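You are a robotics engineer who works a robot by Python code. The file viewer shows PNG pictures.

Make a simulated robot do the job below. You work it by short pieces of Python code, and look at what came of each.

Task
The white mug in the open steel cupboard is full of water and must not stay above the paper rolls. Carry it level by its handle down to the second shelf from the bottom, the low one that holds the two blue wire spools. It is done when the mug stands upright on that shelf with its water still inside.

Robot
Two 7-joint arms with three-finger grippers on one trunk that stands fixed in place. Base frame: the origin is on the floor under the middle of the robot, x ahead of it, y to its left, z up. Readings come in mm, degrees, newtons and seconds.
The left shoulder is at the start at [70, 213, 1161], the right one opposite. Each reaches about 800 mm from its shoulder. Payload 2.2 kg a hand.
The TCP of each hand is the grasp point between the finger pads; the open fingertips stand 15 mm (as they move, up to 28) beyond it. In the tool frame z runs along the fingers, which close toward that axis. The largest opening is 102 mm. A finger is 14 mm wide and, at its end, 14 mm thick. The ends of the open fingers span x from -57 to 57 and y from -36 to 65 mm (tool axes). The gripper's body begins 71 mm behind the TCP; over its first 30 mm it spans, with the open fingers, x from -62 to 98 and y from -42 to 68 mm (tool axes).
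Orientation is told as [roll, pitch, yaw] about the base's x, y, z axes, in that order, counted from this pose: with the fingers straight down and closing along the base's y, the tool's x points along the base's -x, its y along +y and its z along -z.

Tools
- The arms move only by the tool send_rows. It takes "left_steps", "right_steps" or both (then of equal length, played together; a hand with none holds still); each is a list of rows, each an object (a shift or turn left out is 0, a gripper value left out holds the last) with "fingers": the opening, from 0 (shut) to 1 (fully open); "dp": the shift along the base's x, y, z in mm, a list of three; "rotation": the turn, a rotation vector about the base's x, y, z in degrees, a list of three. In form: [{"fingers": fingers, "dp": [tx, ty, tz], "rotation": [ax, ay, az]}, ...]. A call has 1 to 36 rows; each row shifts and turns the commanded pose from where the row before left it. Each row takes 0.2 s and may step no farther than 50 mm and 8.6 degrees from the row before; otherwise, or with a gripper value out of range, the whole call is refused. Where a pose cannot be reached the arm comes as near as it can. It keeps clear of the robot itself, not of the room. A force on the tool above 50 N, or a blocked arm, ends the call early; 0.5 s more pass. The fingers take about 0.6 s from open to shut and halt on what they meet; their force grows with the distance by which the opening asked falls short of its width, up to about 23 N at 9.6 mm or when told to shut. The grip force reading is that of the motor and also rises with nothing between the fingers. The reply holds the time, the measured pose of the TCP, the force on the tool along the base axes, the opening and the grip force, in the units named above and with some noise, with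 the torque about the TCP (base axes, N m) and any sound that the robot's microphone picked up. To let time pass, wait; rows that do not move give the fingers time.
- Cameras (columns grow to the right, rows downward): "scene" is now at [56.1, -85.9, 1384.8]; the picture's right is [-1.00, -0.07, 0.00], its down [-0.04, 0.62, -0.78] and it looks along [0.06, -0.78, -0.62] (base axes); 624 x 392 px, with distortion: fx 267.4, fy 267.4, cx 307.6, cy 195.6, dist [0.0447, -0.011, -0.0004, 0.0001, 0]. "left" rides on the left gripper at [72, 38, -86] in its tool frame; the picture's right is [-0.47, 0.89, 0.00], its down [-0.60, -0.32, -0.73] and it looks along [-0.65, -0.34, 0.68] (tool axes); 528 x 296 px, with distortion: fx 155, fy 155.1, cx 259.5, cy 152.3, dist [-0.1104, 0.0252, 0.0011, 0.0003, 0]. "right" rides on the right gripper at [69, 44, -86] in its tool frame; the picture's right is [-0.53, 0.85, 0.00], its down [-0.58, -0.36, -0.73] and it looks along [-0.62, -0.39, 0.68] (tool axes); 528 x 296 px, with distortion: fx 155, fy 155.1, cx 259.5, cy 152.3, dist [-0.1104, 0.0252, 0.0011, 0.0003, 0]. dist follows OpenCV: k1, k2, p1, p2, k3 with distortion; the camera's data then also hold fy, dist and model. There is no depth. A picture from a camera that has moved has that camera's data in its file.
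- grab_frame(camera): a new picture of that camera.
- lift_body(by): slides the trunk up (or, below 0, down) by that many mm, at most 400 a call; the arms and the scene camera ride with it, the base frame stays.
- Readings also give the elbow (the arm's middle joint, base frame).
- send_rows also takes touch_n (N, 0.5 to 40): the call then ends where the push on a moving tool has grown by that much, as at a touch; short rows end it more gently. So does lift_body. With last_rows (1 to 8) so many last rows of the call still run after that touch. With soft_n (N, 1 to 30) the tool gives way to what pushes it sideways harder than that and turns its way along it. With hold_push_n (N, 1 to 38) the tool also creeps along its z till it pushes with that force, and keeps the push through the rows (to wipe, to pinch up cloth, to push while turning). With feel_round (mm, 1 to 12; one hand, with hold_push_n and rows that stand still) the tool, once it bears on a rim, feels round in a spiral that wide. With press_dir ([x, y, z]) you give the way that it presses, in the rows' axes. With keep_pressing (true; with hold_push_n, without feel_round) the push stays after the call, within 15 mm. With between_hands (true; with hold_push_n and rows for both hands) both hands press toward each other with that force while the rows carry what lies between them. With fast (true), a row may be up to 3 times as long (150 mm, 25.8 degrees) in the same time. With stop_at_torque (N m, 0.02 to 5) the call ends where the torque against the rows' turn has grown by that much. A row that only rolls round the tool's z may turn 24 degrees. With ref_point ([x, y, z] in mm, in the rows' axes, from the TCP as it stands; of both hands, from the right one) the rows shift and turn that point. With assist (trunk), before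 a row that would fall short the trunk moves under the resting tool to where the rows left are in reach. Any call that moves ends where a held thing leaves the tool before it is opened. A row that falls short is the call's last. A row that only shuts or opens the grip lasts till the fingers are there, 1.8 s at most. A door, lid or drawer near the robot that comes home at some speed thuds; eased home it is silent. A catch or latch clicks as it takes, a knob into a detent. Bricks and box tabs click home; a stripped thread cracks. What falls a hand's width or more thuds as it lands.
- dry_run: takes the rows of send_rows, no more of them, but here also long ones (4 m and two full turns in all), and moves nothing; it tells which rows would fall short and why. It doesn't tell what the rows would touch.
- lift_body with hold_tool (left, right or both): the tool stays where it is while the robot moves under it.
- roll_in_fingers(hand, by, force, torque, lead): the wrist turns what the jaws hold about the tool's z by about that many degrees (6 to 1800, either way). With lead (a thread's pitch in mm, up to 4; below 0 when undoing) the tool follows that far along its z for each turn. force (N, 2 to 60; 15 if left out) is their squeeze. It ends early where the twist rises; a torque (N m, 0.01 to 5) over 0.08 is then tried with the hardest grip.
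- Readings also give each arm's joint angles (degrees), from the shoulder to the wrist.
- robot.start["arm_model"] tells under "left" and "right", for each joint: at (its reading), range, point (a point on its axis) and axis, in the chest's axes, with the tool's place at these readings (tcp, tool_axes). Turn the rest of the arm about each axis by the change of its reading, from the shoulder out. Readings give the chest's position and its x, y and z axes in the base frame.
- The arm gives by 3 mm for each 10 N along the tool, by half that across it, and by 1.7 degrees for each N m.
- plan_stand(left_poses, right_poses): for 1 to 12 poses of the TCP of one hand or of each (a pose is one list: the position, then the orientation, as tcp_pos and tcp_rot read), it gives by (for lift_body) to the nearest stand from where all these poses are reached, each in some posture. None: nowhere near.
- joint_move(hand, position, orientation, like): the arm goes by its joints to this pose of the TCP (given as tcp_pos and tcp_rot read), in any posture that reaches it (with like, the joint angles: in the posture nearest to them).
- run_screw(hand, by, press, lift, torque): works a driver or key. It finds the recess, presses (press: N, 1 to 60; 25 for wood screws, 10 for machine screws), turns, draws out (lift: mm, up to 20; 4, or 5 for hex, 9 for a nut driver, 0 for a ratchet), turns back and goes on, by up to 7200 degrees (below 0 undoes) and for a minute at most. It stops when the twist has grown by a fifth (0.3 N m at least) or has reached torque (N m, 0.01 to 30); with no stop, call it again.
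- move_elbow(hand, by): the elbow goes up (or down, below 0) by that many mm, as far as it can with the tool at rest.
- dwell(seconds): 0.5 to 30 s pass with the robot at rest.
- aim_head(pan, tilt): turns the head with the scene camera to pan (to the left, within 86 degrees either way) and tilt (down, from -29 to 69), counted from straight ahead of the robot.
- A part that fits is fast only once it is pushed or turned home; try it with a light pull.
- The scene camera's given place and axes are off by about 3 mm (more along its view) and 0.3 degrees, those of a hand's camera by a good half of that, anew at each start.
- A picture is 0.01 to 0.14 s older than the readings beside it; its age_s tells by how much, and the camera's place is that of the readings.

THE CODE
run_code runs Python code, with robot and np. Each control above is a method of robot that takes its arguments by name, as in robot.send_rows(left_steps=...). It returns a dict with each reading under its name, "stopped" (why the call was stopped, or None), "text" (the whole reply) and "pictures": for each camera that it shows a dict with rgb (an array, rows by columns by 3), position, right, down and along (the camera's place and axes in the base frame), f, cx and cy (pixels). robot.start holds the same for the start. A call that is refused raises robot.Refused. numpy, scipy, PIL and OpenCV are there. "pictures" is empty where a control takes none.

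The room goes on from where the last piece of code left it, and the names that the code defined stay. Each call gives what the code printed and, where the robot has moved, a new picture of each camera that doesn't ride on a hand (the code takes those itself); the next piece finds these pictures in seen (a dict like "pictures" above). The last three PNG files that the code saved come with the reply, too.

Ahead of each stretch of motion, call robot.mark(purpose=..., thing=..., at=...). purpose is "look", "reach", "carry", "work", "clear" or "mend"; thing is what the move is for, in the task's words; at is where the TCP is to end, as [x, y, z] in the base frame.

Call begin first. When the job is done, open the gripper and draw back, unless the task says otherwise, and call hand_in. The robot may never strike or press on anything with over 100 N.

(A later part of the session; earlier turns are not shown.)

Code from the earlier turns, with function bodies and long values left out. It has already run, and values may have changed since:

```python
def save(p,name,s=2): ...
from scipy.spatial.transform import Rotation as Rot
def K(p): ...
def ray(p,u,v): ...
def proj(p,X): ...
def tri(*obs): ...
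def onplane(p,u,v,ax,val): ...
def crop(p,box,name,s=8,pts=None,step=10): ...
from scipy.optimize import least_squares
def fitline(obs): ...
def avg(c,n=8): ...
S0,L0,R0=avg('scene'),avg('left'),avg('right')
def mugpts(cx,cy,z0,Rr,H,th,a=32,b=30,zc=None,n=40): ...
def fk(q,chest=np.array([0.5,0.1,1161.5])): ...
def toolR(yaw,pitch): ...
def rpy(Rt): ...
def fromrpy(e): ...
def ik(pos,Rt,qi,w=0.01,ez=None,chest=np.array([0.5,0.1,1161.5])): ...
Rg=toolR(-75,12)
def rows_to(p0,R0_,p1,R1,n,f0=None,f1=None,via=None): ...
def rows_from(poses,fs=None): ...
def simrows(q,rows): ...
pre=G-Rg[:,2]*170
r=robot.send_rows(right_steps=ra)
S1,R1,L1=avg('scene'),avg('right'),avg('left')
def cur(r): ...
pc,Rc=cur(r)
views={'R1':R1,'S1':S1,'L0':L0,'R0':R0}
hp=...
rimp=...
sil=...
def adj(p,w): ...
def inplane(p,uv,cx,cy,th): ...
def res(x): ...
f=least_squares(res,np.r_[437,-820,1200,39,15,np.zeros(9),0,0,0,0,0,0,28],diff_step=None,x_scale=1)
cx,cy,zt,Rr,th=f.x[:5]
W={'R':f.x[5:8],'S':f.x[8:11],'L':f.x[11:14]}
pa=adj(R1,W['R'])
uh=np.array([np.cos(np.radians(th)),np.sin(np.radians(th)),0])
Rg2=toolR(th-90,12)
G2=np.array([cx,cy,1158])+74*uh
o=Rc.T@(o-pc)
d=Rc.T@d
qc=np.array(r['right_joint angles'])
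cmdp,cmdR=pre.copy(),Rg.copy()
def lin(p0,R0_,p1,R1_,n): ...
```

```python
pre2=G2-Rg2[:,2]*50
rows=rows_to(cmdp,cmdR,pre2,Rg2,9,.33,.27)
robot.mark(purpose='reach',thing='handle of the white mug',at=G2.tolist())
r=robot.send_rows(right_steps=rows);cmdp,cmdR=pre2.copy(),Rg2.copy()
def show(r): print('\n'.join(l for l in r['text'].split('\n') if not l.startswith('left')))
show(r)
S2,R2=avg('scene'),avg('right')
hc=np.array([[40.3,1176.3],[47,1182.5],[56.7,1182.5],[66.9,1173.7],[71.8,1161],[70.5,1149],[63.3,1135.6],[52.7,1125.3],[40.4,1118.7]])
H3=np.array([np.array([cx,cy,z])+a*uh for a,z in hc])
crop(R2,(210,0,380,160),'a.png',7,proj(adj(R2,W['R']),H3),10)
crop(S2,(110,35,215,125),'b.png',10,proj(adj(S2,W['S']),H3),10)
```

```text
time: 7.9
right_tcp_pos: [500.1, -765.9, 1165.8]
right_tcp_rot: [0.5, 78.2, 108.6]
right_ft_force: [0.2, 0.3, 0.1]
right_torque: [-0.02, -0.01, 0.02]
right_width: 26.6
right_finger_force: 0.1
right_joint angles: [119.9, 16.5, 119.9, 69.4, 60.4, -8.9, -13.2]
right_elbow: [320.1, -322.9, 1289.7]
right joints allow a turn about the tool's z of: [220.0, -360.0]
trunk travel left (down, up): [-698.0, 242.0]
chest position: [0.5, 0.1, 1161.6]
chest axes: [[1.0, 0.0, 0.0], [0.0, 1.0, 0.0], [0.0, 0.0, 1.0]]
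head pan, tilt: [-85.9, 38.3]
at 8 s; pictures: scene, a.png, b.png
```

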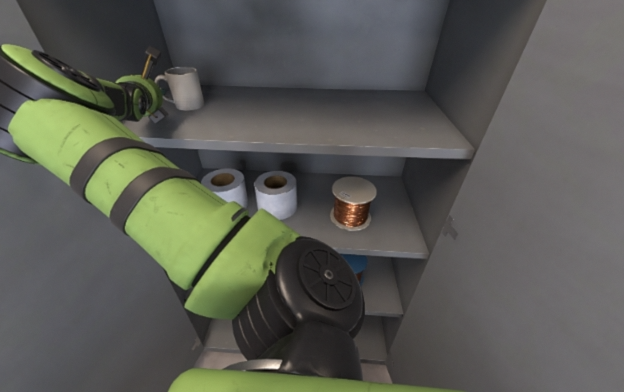

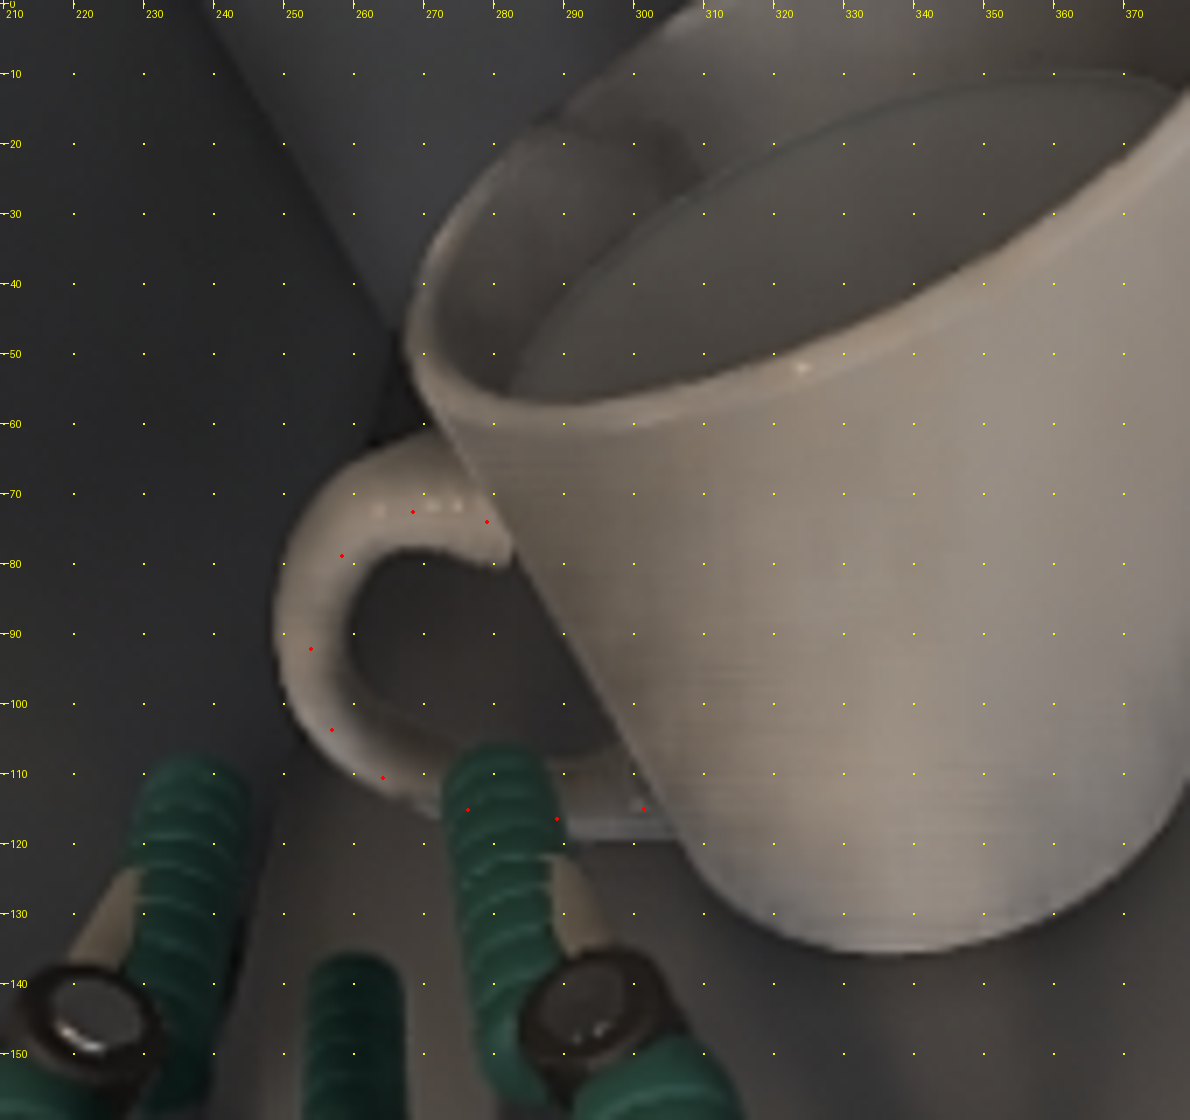

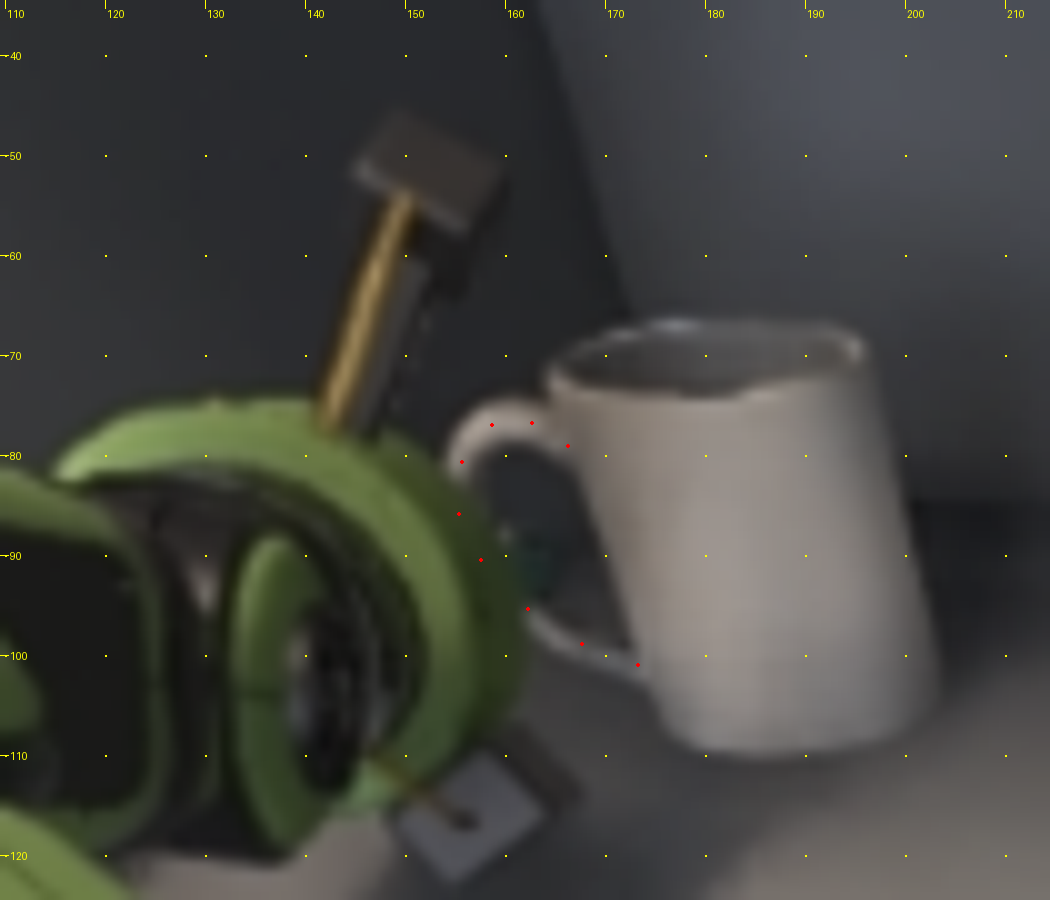

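```python
views['R2']=R2
hp['R2']=[(278,71),(268,70.3),(258.5,76),(253.6,89),(256,101),(263,108),(270,111),(292,113.5),(300,113.3)]
rimp['R2']=[(269.3,47),(273,34),(283,22),(305,3),(273,56.5),(285,59.5),(300,58.3),(322,52),(345,41.5),(365,28),(378,16)]
sil['R2']=[(283,77),(291,91),(299,105),(306,118)]
f=least_squares(res,f.x)
np.set_printoptions(precision=2)
print(f.x,np.sqrt(np.mean(f.fun**2)))
cx,cy,zt,Rr,th=f.x[:5];W={'R':f.x[5:8],'S':f.x[8:11],'L':f.x[11:14]}
np.set_printoptions(precision=1)
for k in views: print(k,[inplane(adj(views[k],W[k[0]]),uv,cx,cy,th).round(1).tolist() for uv in hp[k]])
pc,Rc=cur(r)
rr=r['right_width']/2+7
F=np.array([pc+Rc@[rr*np.cos(a),rr*np.sin(a),z] for a in np.radians([90,-30,210]) for z in(-15,-5,5,15,20)])
crop(R2,(210,60,330,170),'a.png',9,proj(adj(R2,W['R']),F),10)
uh=np.array([np.cos(np.radians(th)),np.sin(np.radians(th)),0])
print(np.array([cx,cy,1158])+74*uh, pc+Rc[:,2]*50,cmdp-pc)
pa=adj(R2,W['R'])
print('water',[ (z,[np.linalg.norm(onplane(pa,u,v,2,z)[:2]-[cx,cy]).round(1) for u,v in[(290,44),(310,26),(340,12)]]) for z in(1182,1180,1178,1176)])
```

```text
[ 445.88 -839.47 1194.74   39.98   15.56   -0.05    0.01    0.22   -0.1     0.3     0.11   -0.05    0.4    -0.25    0.11   -0.44   -0.22    0.41    2.6
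   -4.37   23.98] 0.916914884561952
R1 [[41.2, 1173.9], [48.0, 1180.3], [58.0, 1180.2], [68.7, 1171.0], [74.3, 1157.9], [73.3, 1145.3], [65.1, 1131.6], [54.3, 1121.7], [41.6, 1114.7]]
S1 [[42.5, 1176.0], [53.3, 1180.9], [64.6, 1176.4], [72.2, 1163.3], [72.6, 1150.4], [66.2, 1136.0], [57.7, 1124.2], [46.4, 1118.6]]
L0 [[39.2, 1173.2], [48.0, 1180.1], [57.2, 1180.1], [67.8, 1171.1], [71.7, 1154.9], [65.1, 1135.7], [53.8, 1122.3], [40.2, 1116.8]]
R0 [[55.8, 1182.0], [70.3, 1171.2], [74.5, 1154.7], [68.8, 1139.1], [58.7, 1124.3]]
R2 [[41.3, 1175.5], [48.2, 1180.9], [57.8, 1180.9], [68.7, 1172.1], [74.5, 1158.8], [73.5, 1146.5], [69.5, 1138.3], [50.6, 1120.5], [42.8, 1115.4]]
[ 517.2 -819.6 1158. ] [ 515.3 -812.4 1155.6] [-0.2  0.7  2.6]
water [(1182, [np.float64(29.4), np.float64(27.5), np.float64(29.3)]), (1180, [np.float64(32.1), np.float64(31.8), np.float64(33.4)]), (1178, [np.float64(35.0), np.float64(36.3), np.float64(37.5)]), (1176, [np.float64(38.2), np.float64(40.6), np.float64(41.7)])]
at 8 s; pictures: a.png
```

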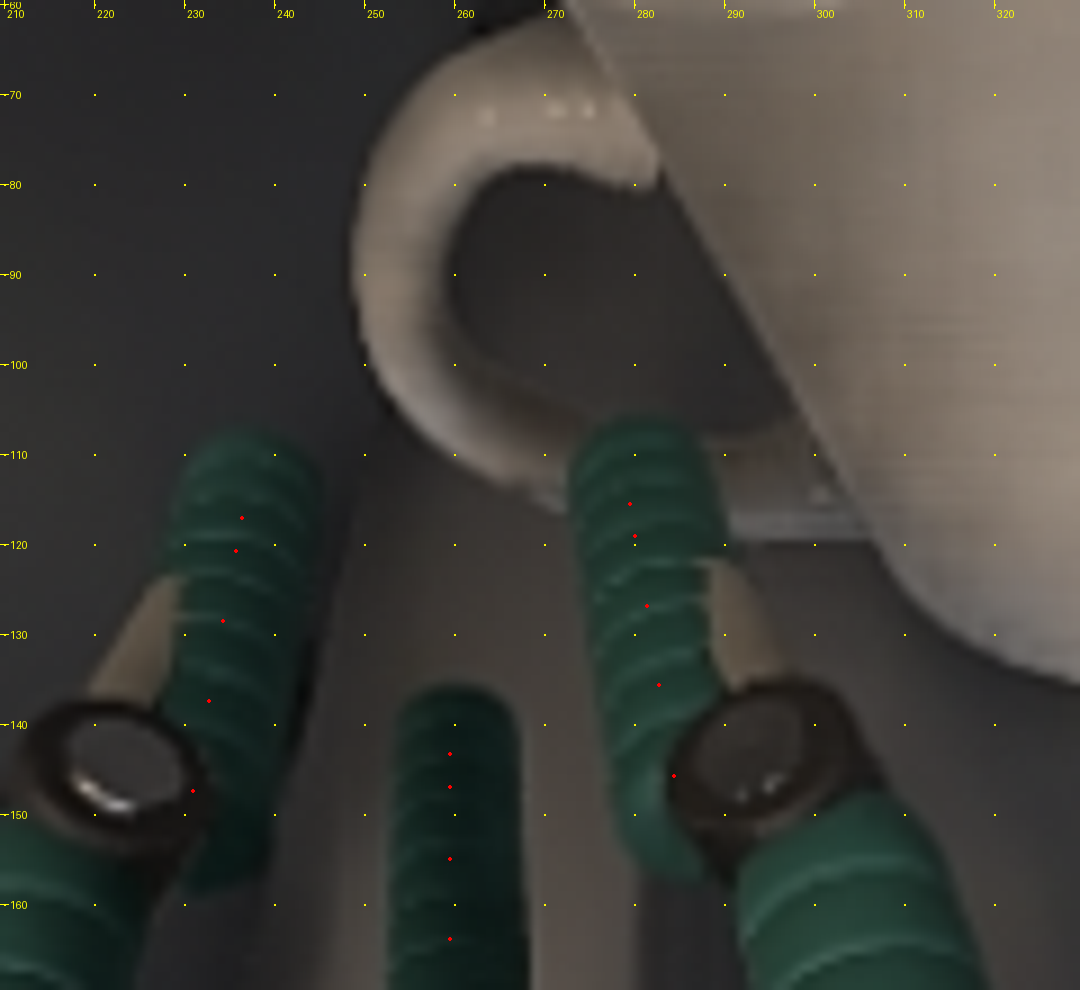

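```python
Rg3=toolR(-74,14)
G3=np.array([519.3,-818,1155])-5*Rg3[:,2]+[-0.2,0.5,2.3]
rows=rows_to(cmdp,cmdR,G3,Rg3,7,via=G3-Rg3[:,2]*32)
r=robot.send_rows(right_steps=rows,touch_n=4);cmdp,cmdR=G3.copy(),Rg3.copy()
show(r);print(r['stopped'],G3)
S3,R3=avg('scene'),avg('right')
crop(R3,(200,30,420,200),'a.png',5,None,10)
crop(S3,(110,35,215,125),'b.png',10,None,10)
```

```text
time: 10.6
right_tcp_pos: [517.2, -813.1, 1157.1]
right_tcp_rot: [0.7, 75.9, 106.9]
right_ft_force: [-1.0, -0.4, -1.2]
right_torque: [-0.01, -0.01, 0.01]
right_width: 26.6
right_finger_force: 0.0
right_joint angles: [94.6, 25.0, 85.4, 43.0, 72.9, 19.8, 16.5]
right_elbow: [333.2, -367.6, 1184.1]
right joints allow a turn about the tool's z of: [150.0, -260.0]
trunk travel left (down, up): [-698.0, 242.0]
chest position: [0.5, -0.1, 1161.6]
chest axes: [[1.0, 0.0, 0.0], [0.0, 1.0, 0.0002], [0.0, -0.0002, 1.0]]
head pan, tilt: [-85.9, 38.3]
None [ 517.8 -812.8 1158.5]
at 11 s; pictures: scene, a.png, b.png
```

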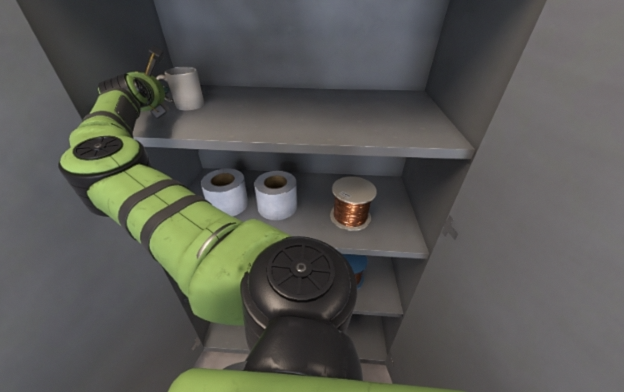

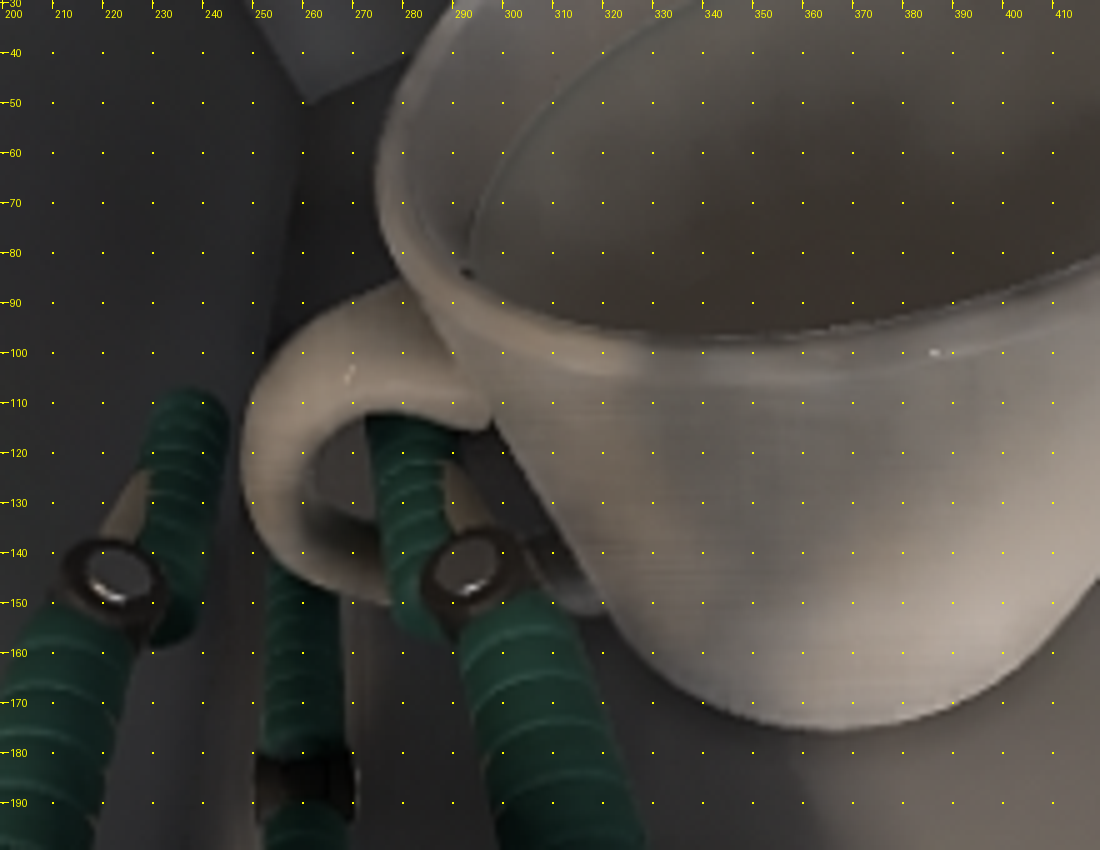

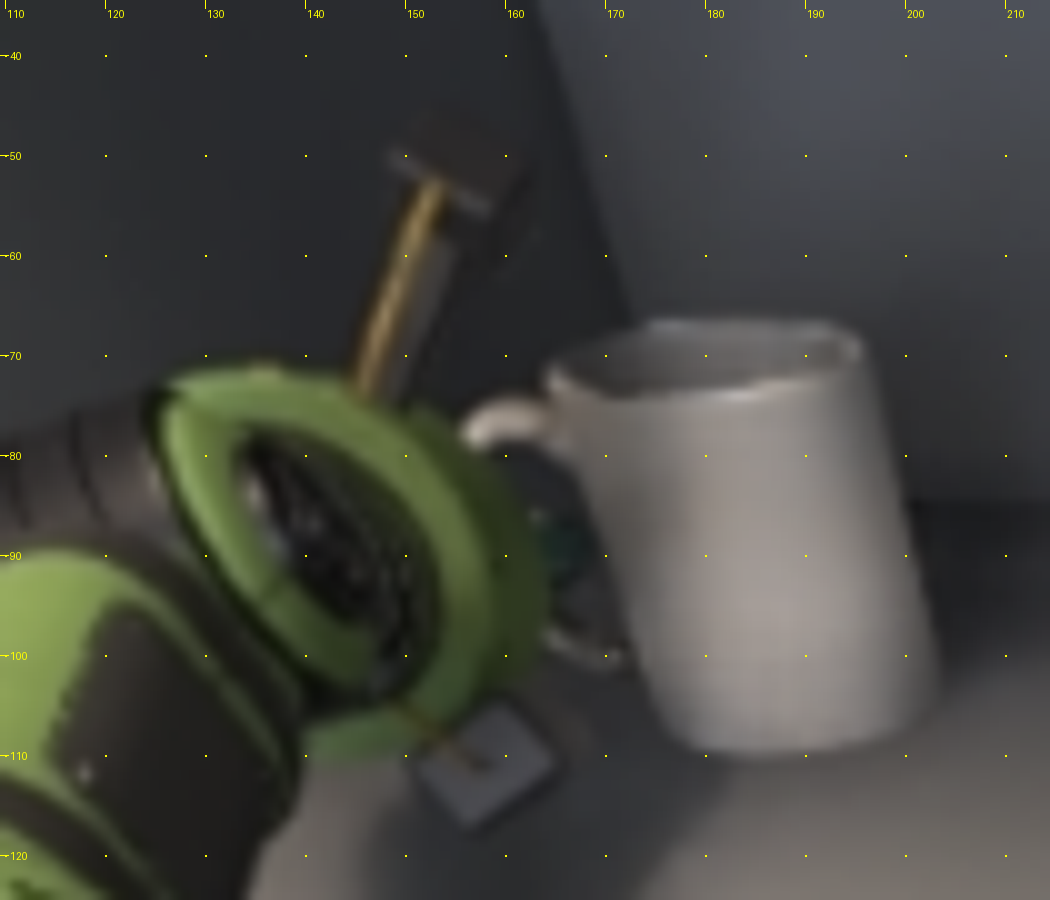

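```python
r=robot.send_rows(right_steps=[{'fingers':.19},{'fingers':.13},{'fingers':0},{},{}])
show(r);print(r['stopped'])
S4,R4=avg('scene'),avg('right')
rgrip=r
crop(R4,(200,30,420,200),'a.png',5,None,10)
crop(S4,(110,35,215,125),'b.png',10,None,10)
save(R4,'c.png',2)
```

```text
time: 12.4
right_tcp_pos: [516.9, -812.8, 1157.6]
right_tcp_rot: [1.8, 76.0, 107.9]
right_ft_force: [-1.9, -0.7, 0.1]
right_mean force: [-1.24, -0.29, 0.1]
right_torque: [-0.06, 0.29, -0.03]
right_width: 13.9
right_finger_force: 21.1
right_joint angles: [94.4, 25.0, 85.1, 43.0, 72.7, 19.8, 16.7]
right_elbow: [329.3, -366.8, 1180.1]
right joints allow a turn about the tool's z of: [150.0, -260.0]
trunk travel left (down, up): [-698.0, 242.0]
chest position: [0.1, 0.0, 1161.6]
chest axes: [[1.0, 0.0, 0.0004], [0.0, 1.0, 0.0001], [-0.0004, -0.0001, 1.0]]
head pan, tilt: [-85.9, 38.3]
None
at 12 s; pictures: scene, a.png, b.png, c.png
```

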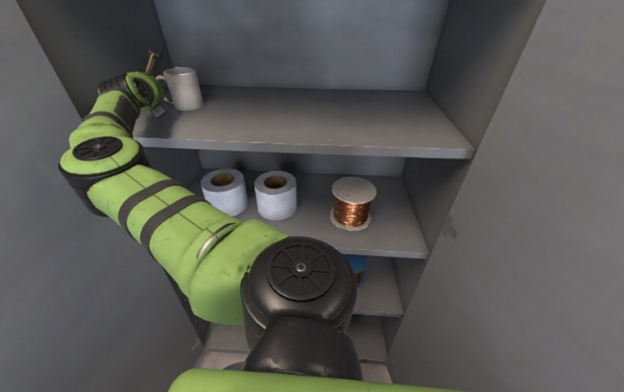

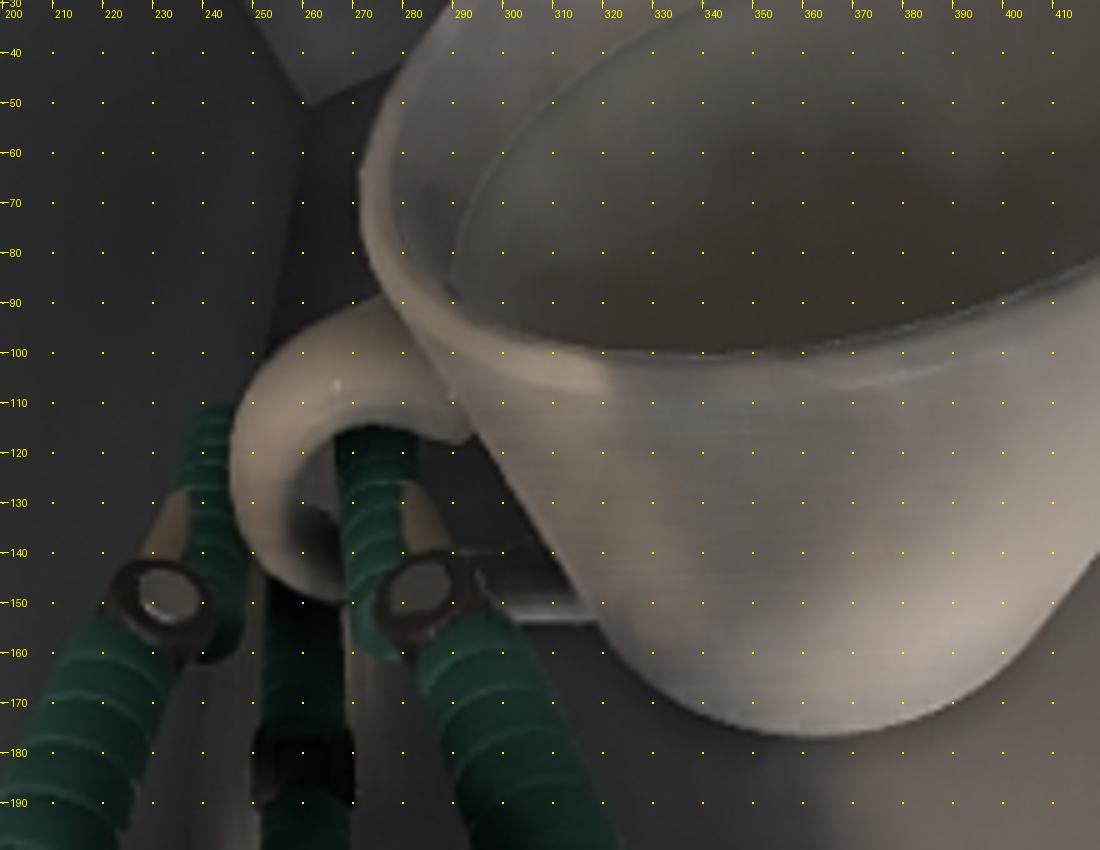

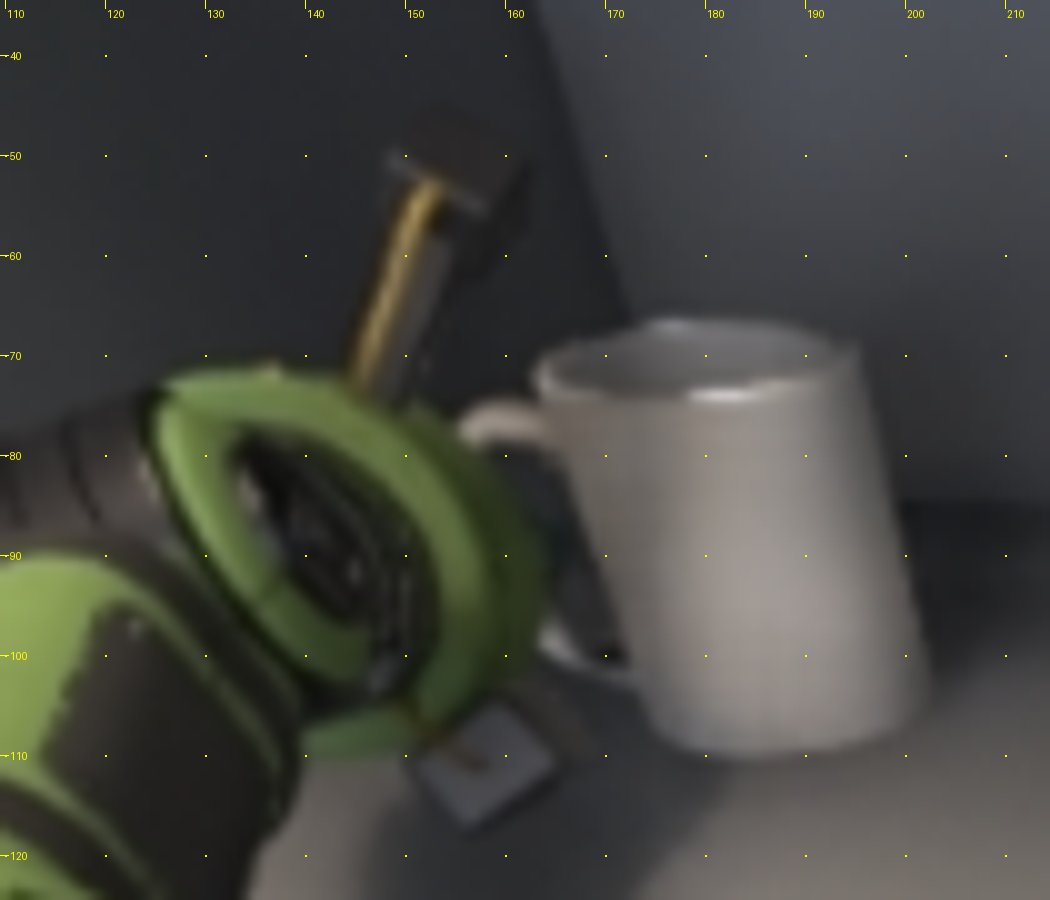

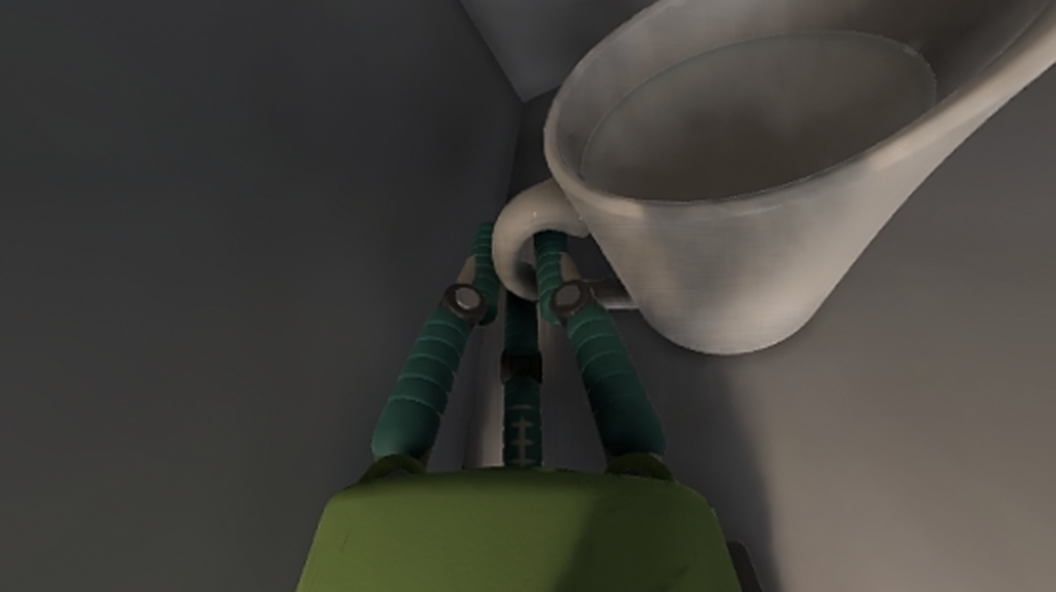

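```python
robot.mark(purpose='carry',thing='white mug',at=[490,-750,458])
up=cmdp+[-2,4,18]
r=robot.send_rows(right_steps=rows_to(cmdp,cmdR,up,cmdR,6));cmdp=up
show(r);print(r['stopped'])
S5,R5=avg('scene'),avg('right')
crop(R5,(200,30,420,200),'a.png',5,None,10)
crop(S5,(110,35,215,125),'b.png',10,None,10)
save(R5,'c.png',2)
```

```text
time: 14.0
right_tcp_pos: [514.8, -808.0, 1174.0]
right_tcp_rot: [0.1, 76.0, 106.2]
right_ft_force: [-0.8, 0.0, -2.0]
right_torque: [-0.02, 0.11, -0.01]
right_width: 11.4
right_finger_force: 15.0
right_joint angles: [97.2, 23.8, 85.6, 44.9, 73.0, 20.2, 13.6]
right_elbow: [332.8, -360.6, 1196.6]
right joints allow a turn about the tool's z of: [160.0, -260.0]
trunk travel left (down, up): [-698.0, 242.0]
chest position: [0.3, -0.3, 1161.6]
chest axes: [[1.0, 0.0, 0.0002], [0.0, 1.0, 0.0004], [-0.0002, -0.0004, 1.0]]
head pan, tilt: [-85.9, 38.3]
None
at 15 s; pictures: scene, a.png, b.png, c.png
```

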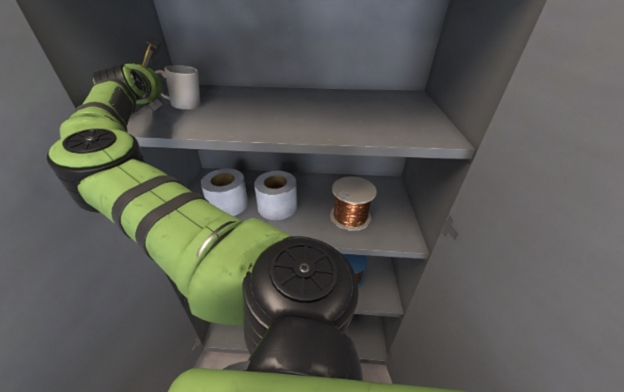

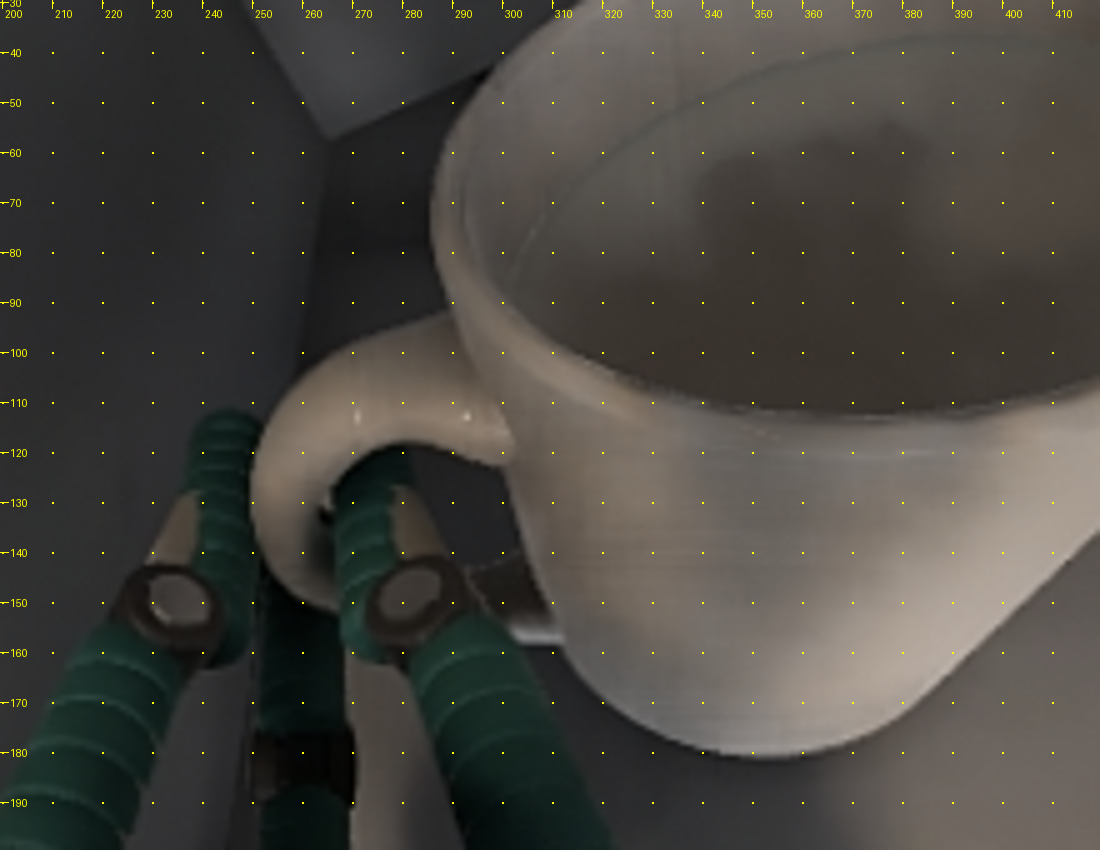

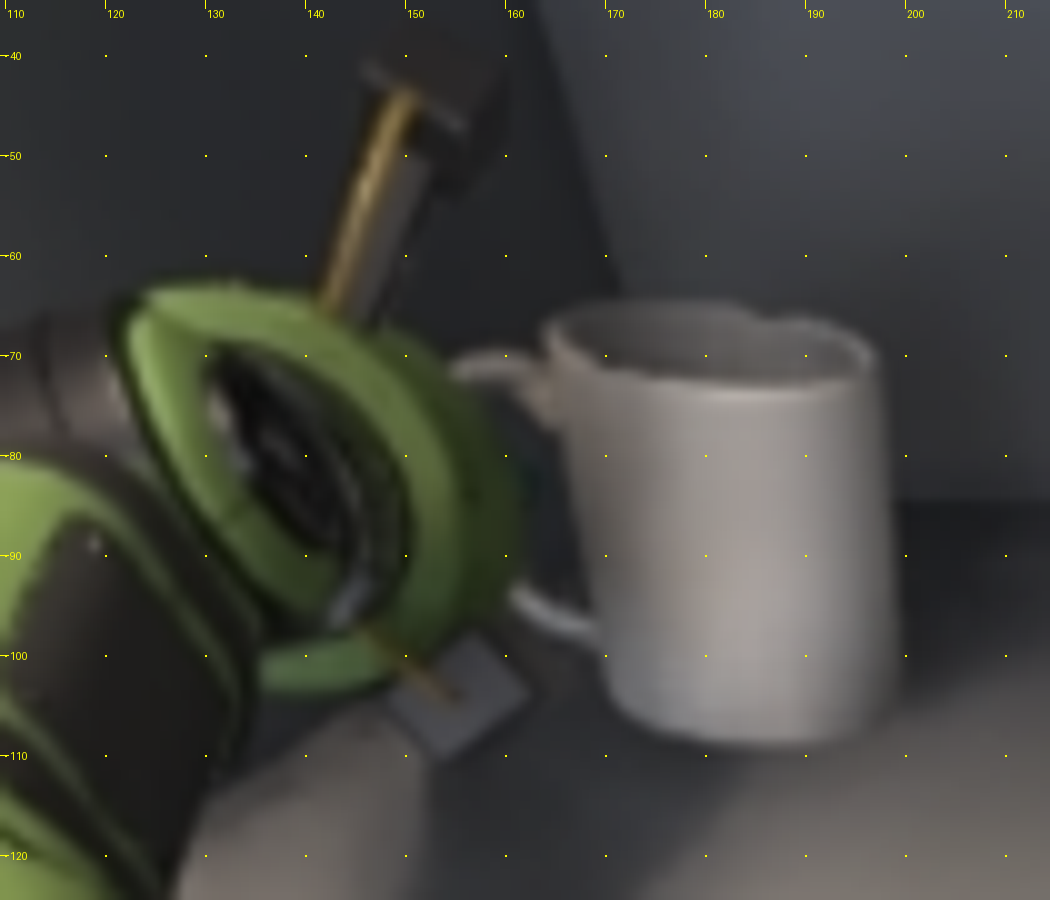

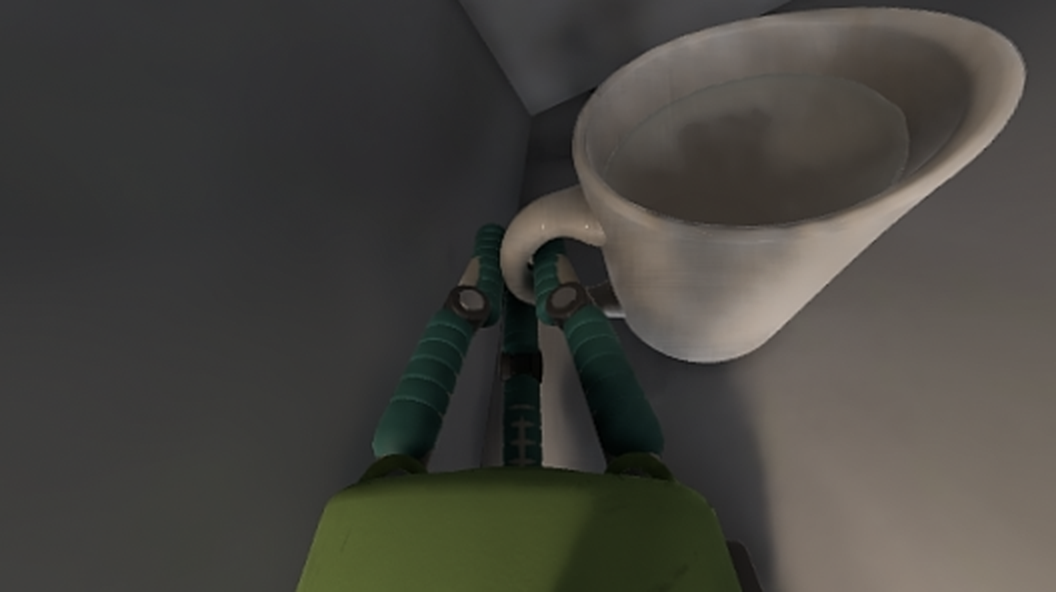

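```python
from scipy.spatial import ConvexHull
from scipy.ndimage import map_coordinates,gaussian_filter
HM=93.
def model(x,prof=None):
    c=np.array(x[:3]);Rm=Rot.from_rotvec([x[3],x[4],0],degrees=True).as_matrix()
    t=np.linspace(0,2*np.pi,120,endpoint=False)
    prof=[(38+2*np.cos(a),-1+2*np.sin(a)) for a in np.radians([0,30,60,90])]+[(40,-HM+8),(39,-HM+4),(36,-HM)]
    return np.concatenate([np.c_[a*np.cos(t),a*np.sin(t),np.full(len(t),b)] for a,b in prof])@Rm.T+c
def norm2(p,X):
    X=X-p['position'];return np.c_[X@p['right'],X@p['down']]/(X@p['along'])[:,None]
def hull(p,x):
    n=norm2(p,model(x));return ConvexHull(n),n
def edgepts(p,x,rad=6,N=90):
    h,n=hull(p,x);v=n[h.vertices];v=np.r_[v,v[:1]]
    sl=np.r_[0,np.cumsum(np.linalg.norm(np.diff(v,axis=0),axis=1))];si=np.linspace(0,sl[-1],N,endpoint=False)
    v=np.c_[np.interp(si,sl,v[:,0]),np.interp(si,sl,v[:,1])]
    uv=proj(p,p['position']+100*(v[:,:1]*p['right']+v[:,1:]*p['down']+p['along']))
    tg=np.roll(uv,-1,0)-np.roll(uv,1,0);nr=np.c_[tg[:,1],-tg[:,0]];nr/=np.linalg.norm(nr,axis=1)[:,None]
    g=gaussian_filter(np.log(p['rgb'].mean(2)+10),.7);s=np.arange(-rad,rad+.01,.25);out=[]
    for a,b in zip(uv,nr):
        if not(3<a[0]<g.shape[1]-3 and 3<a[1]<g.shape[0]-3):continue
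        q=a+s[:,None]*b;pr=map_coordinates(g,[q[:,1],q[:,0]],order=1,mode='nearest');d=-np.gradient(pr)
        i=d.argmax()
        if d[i]>.012:out.append(q[i])
    return np.array(out)
def fitmug(ps,x0,rads=(12,6,3,3)):
    x=np.array(x0,float)
    for rad in rads:
        E=[edgepts(p,x,rad if p['f']<200 else max(2,rad/3),90 if p['f']<200 else 40) for p in ps]
        En=[norm2(p,np.array([sum(ray(p,*e)) for e in e_])) for p,e_ in zip(ps,E)]
        def rs(x):
            o=[]
            for p,e in zip(ps,En):
                eq=hull(p,x)[0].equations;o.append((e@eq[:,:2].T+eq[:,2]).max(1)*p['f']/(1+.5*(e**2).sum(1)))
            return np.concatenate(o)
        ff=least_squares(rs,x,loss='cauchy',f_scale=.7);x=ff.x
    return x,np.median(np.abs(ff.fun)),E
def meas(Sx,Rx,x0,name='a.png'):
    ps=[adj(Rx,W['R'])]+([adj(Sx,W['S'])] if Sx is not None else [])
    x,e,E=fitmug(ps,x0);print('mug',x,'err',round(e,2))
    h,n=hull(ps[0],x);crop(Rx,(220,0,528,200),name,4,proj(ps[0],model(x)[h.vertices]),50);return x
m3=meas(S3,R3,[446,-839,1195,0,0],'a.png')
m4=meas(S4,R4,[448,-838,1195,0,0],'b.png')
m5=meas(S5,R5,[442,-835,1200,2,-9],'c.png')
meas(None,R5,m5,'c.png');meas(None,R4,m4,'b.png')
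```

```text
mug [ 444.6 -835.4 1196.1   -0.8   -0.5] err 0.25
mug [ 447.9 -834.3 1196.1   -0.8   -0.5] err 0.37
mug [ 439.8 -833.4 1200.3    0.9  -10. ] err 0.34
mug [ 439.8 -833.3 1200.3    0.8  -10. ] err 0.34
mug [ 447.9 -834.2 1196.1   -0.7   -0.7] err 0.19
at 15 s; pictures: a.png, c.png, b.png
```

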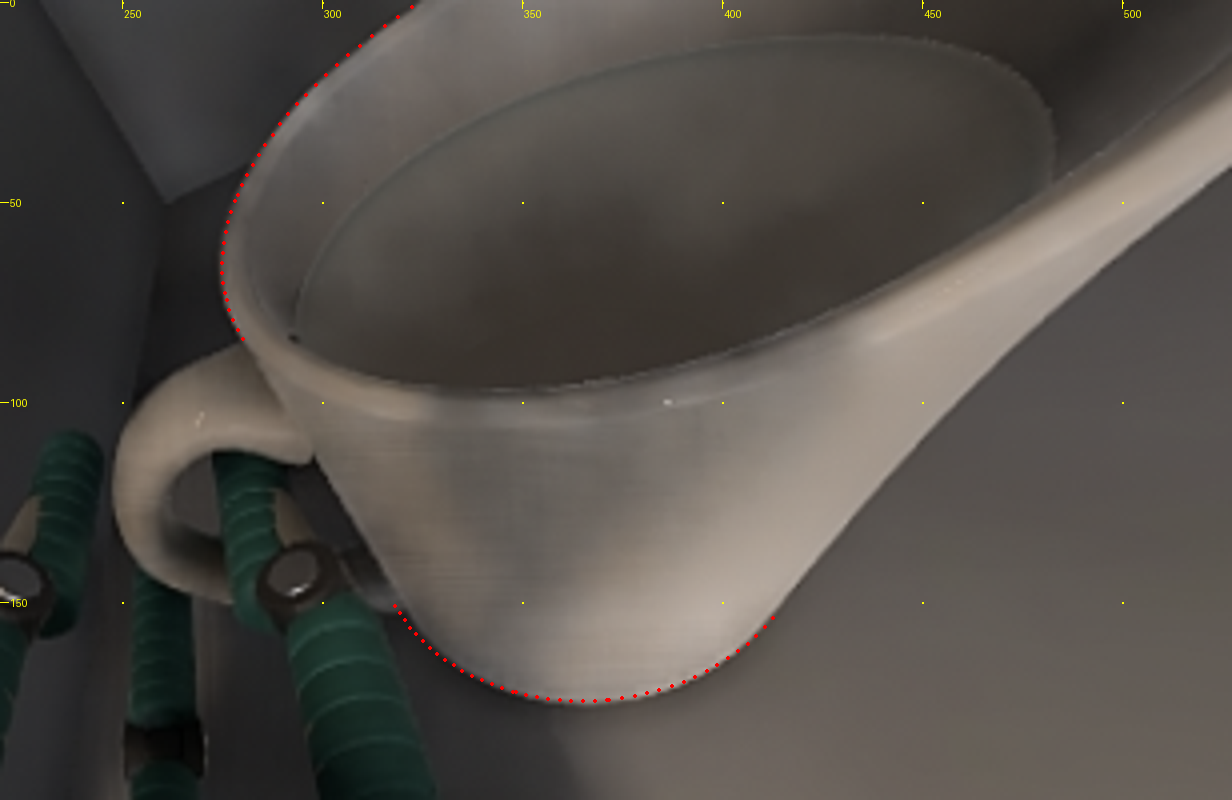

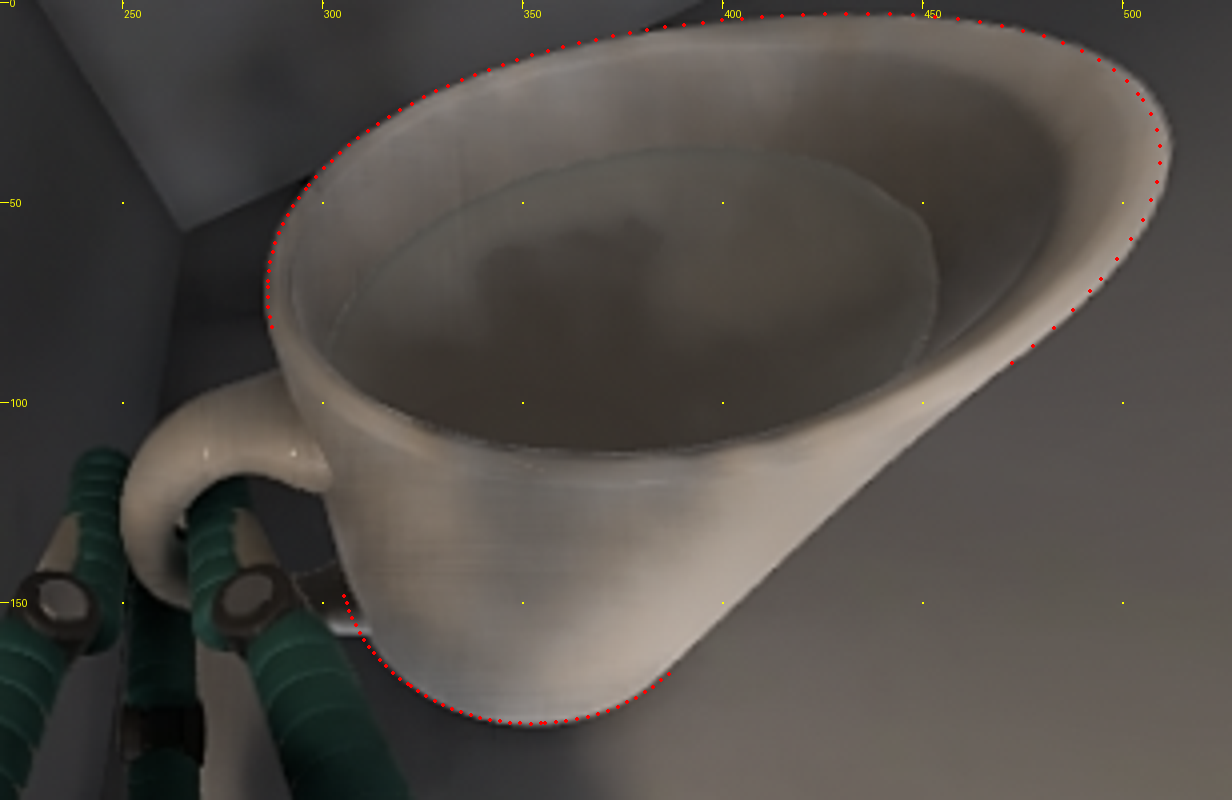

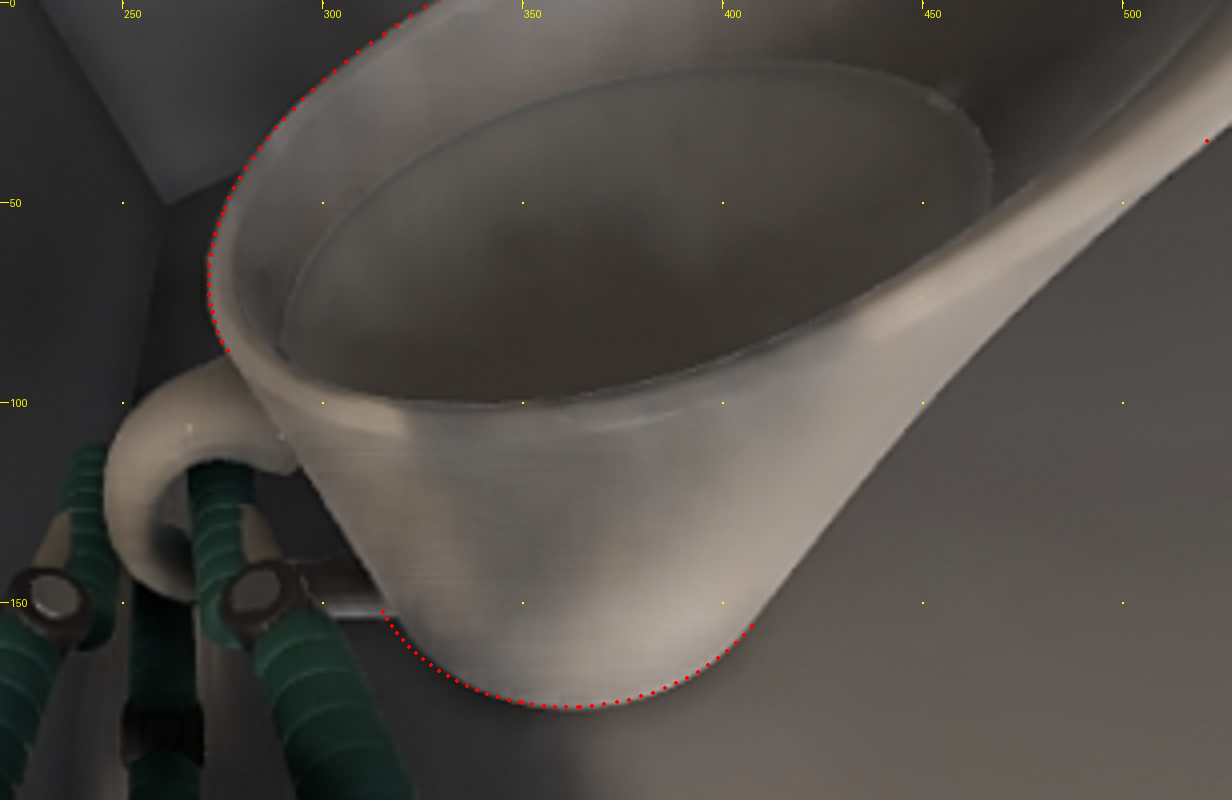

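```python
nh=np.array([-uh[1],uh[0],0])
newR=Rot.from_rotvec(nh*10,degrees=True).as_matrix()@cmdR;newp=cmdp+[0,0,-7]+uh*3
robot.mark(purpose='mend',thing='white mug',at=newp.tolist())
r=robot.send_rows(right_steps=rows_to(cmdp,cmdR,newp,newR,7)+[{},{},{}]);cmdp,cmdR=newp,newR
show(r);print(r['stopped'])
S6,R6=avg('scene',4),avg('right',4)
m6=meas(S6,R6,[445,-833,1199,0,-5],'a.png')
crop(R6,(215,80,325,200),'b.png',8,None,10)
```

```text
time: 16.7
right_tcp_pos: [519.8, -809.1, 1167.1]
right_tcp_rot: [33.5, 73.4, 138.3]
right_ft_force: [-0.4, 0.8, -6.6]
right_mean force: [0.08, 0.0, -5.26]
right_torque: [0.11, -0.34, -0.04]
right_width: 11.5
right_finger_force: 15.5
right_joint angles: [93.6, 25.2, 80.3, 40.5, 68.3, 24.0, 16.9]
right_elbow: [328.7, -369.8, 1183.2]
right joints allow a turn about the tool's z of: [160.0, -250.0]
trunk travel left (down, up): [-698.0, 242.0]
chest position: [-0.0, -0.6, 1161.3]
chest axes: [[1.0, 0.0, -0.0006], [0.0, 1.0, 0.0011], [0.0006, -0.0011, 1.0]]
head pan, tilt: [-85.9, 38.3]
None
mug [ 445.6 -831.9 1198.6   -0.4   -5.1] err 0.34
at 17 s; pictures: scene, a.png, b.png
```

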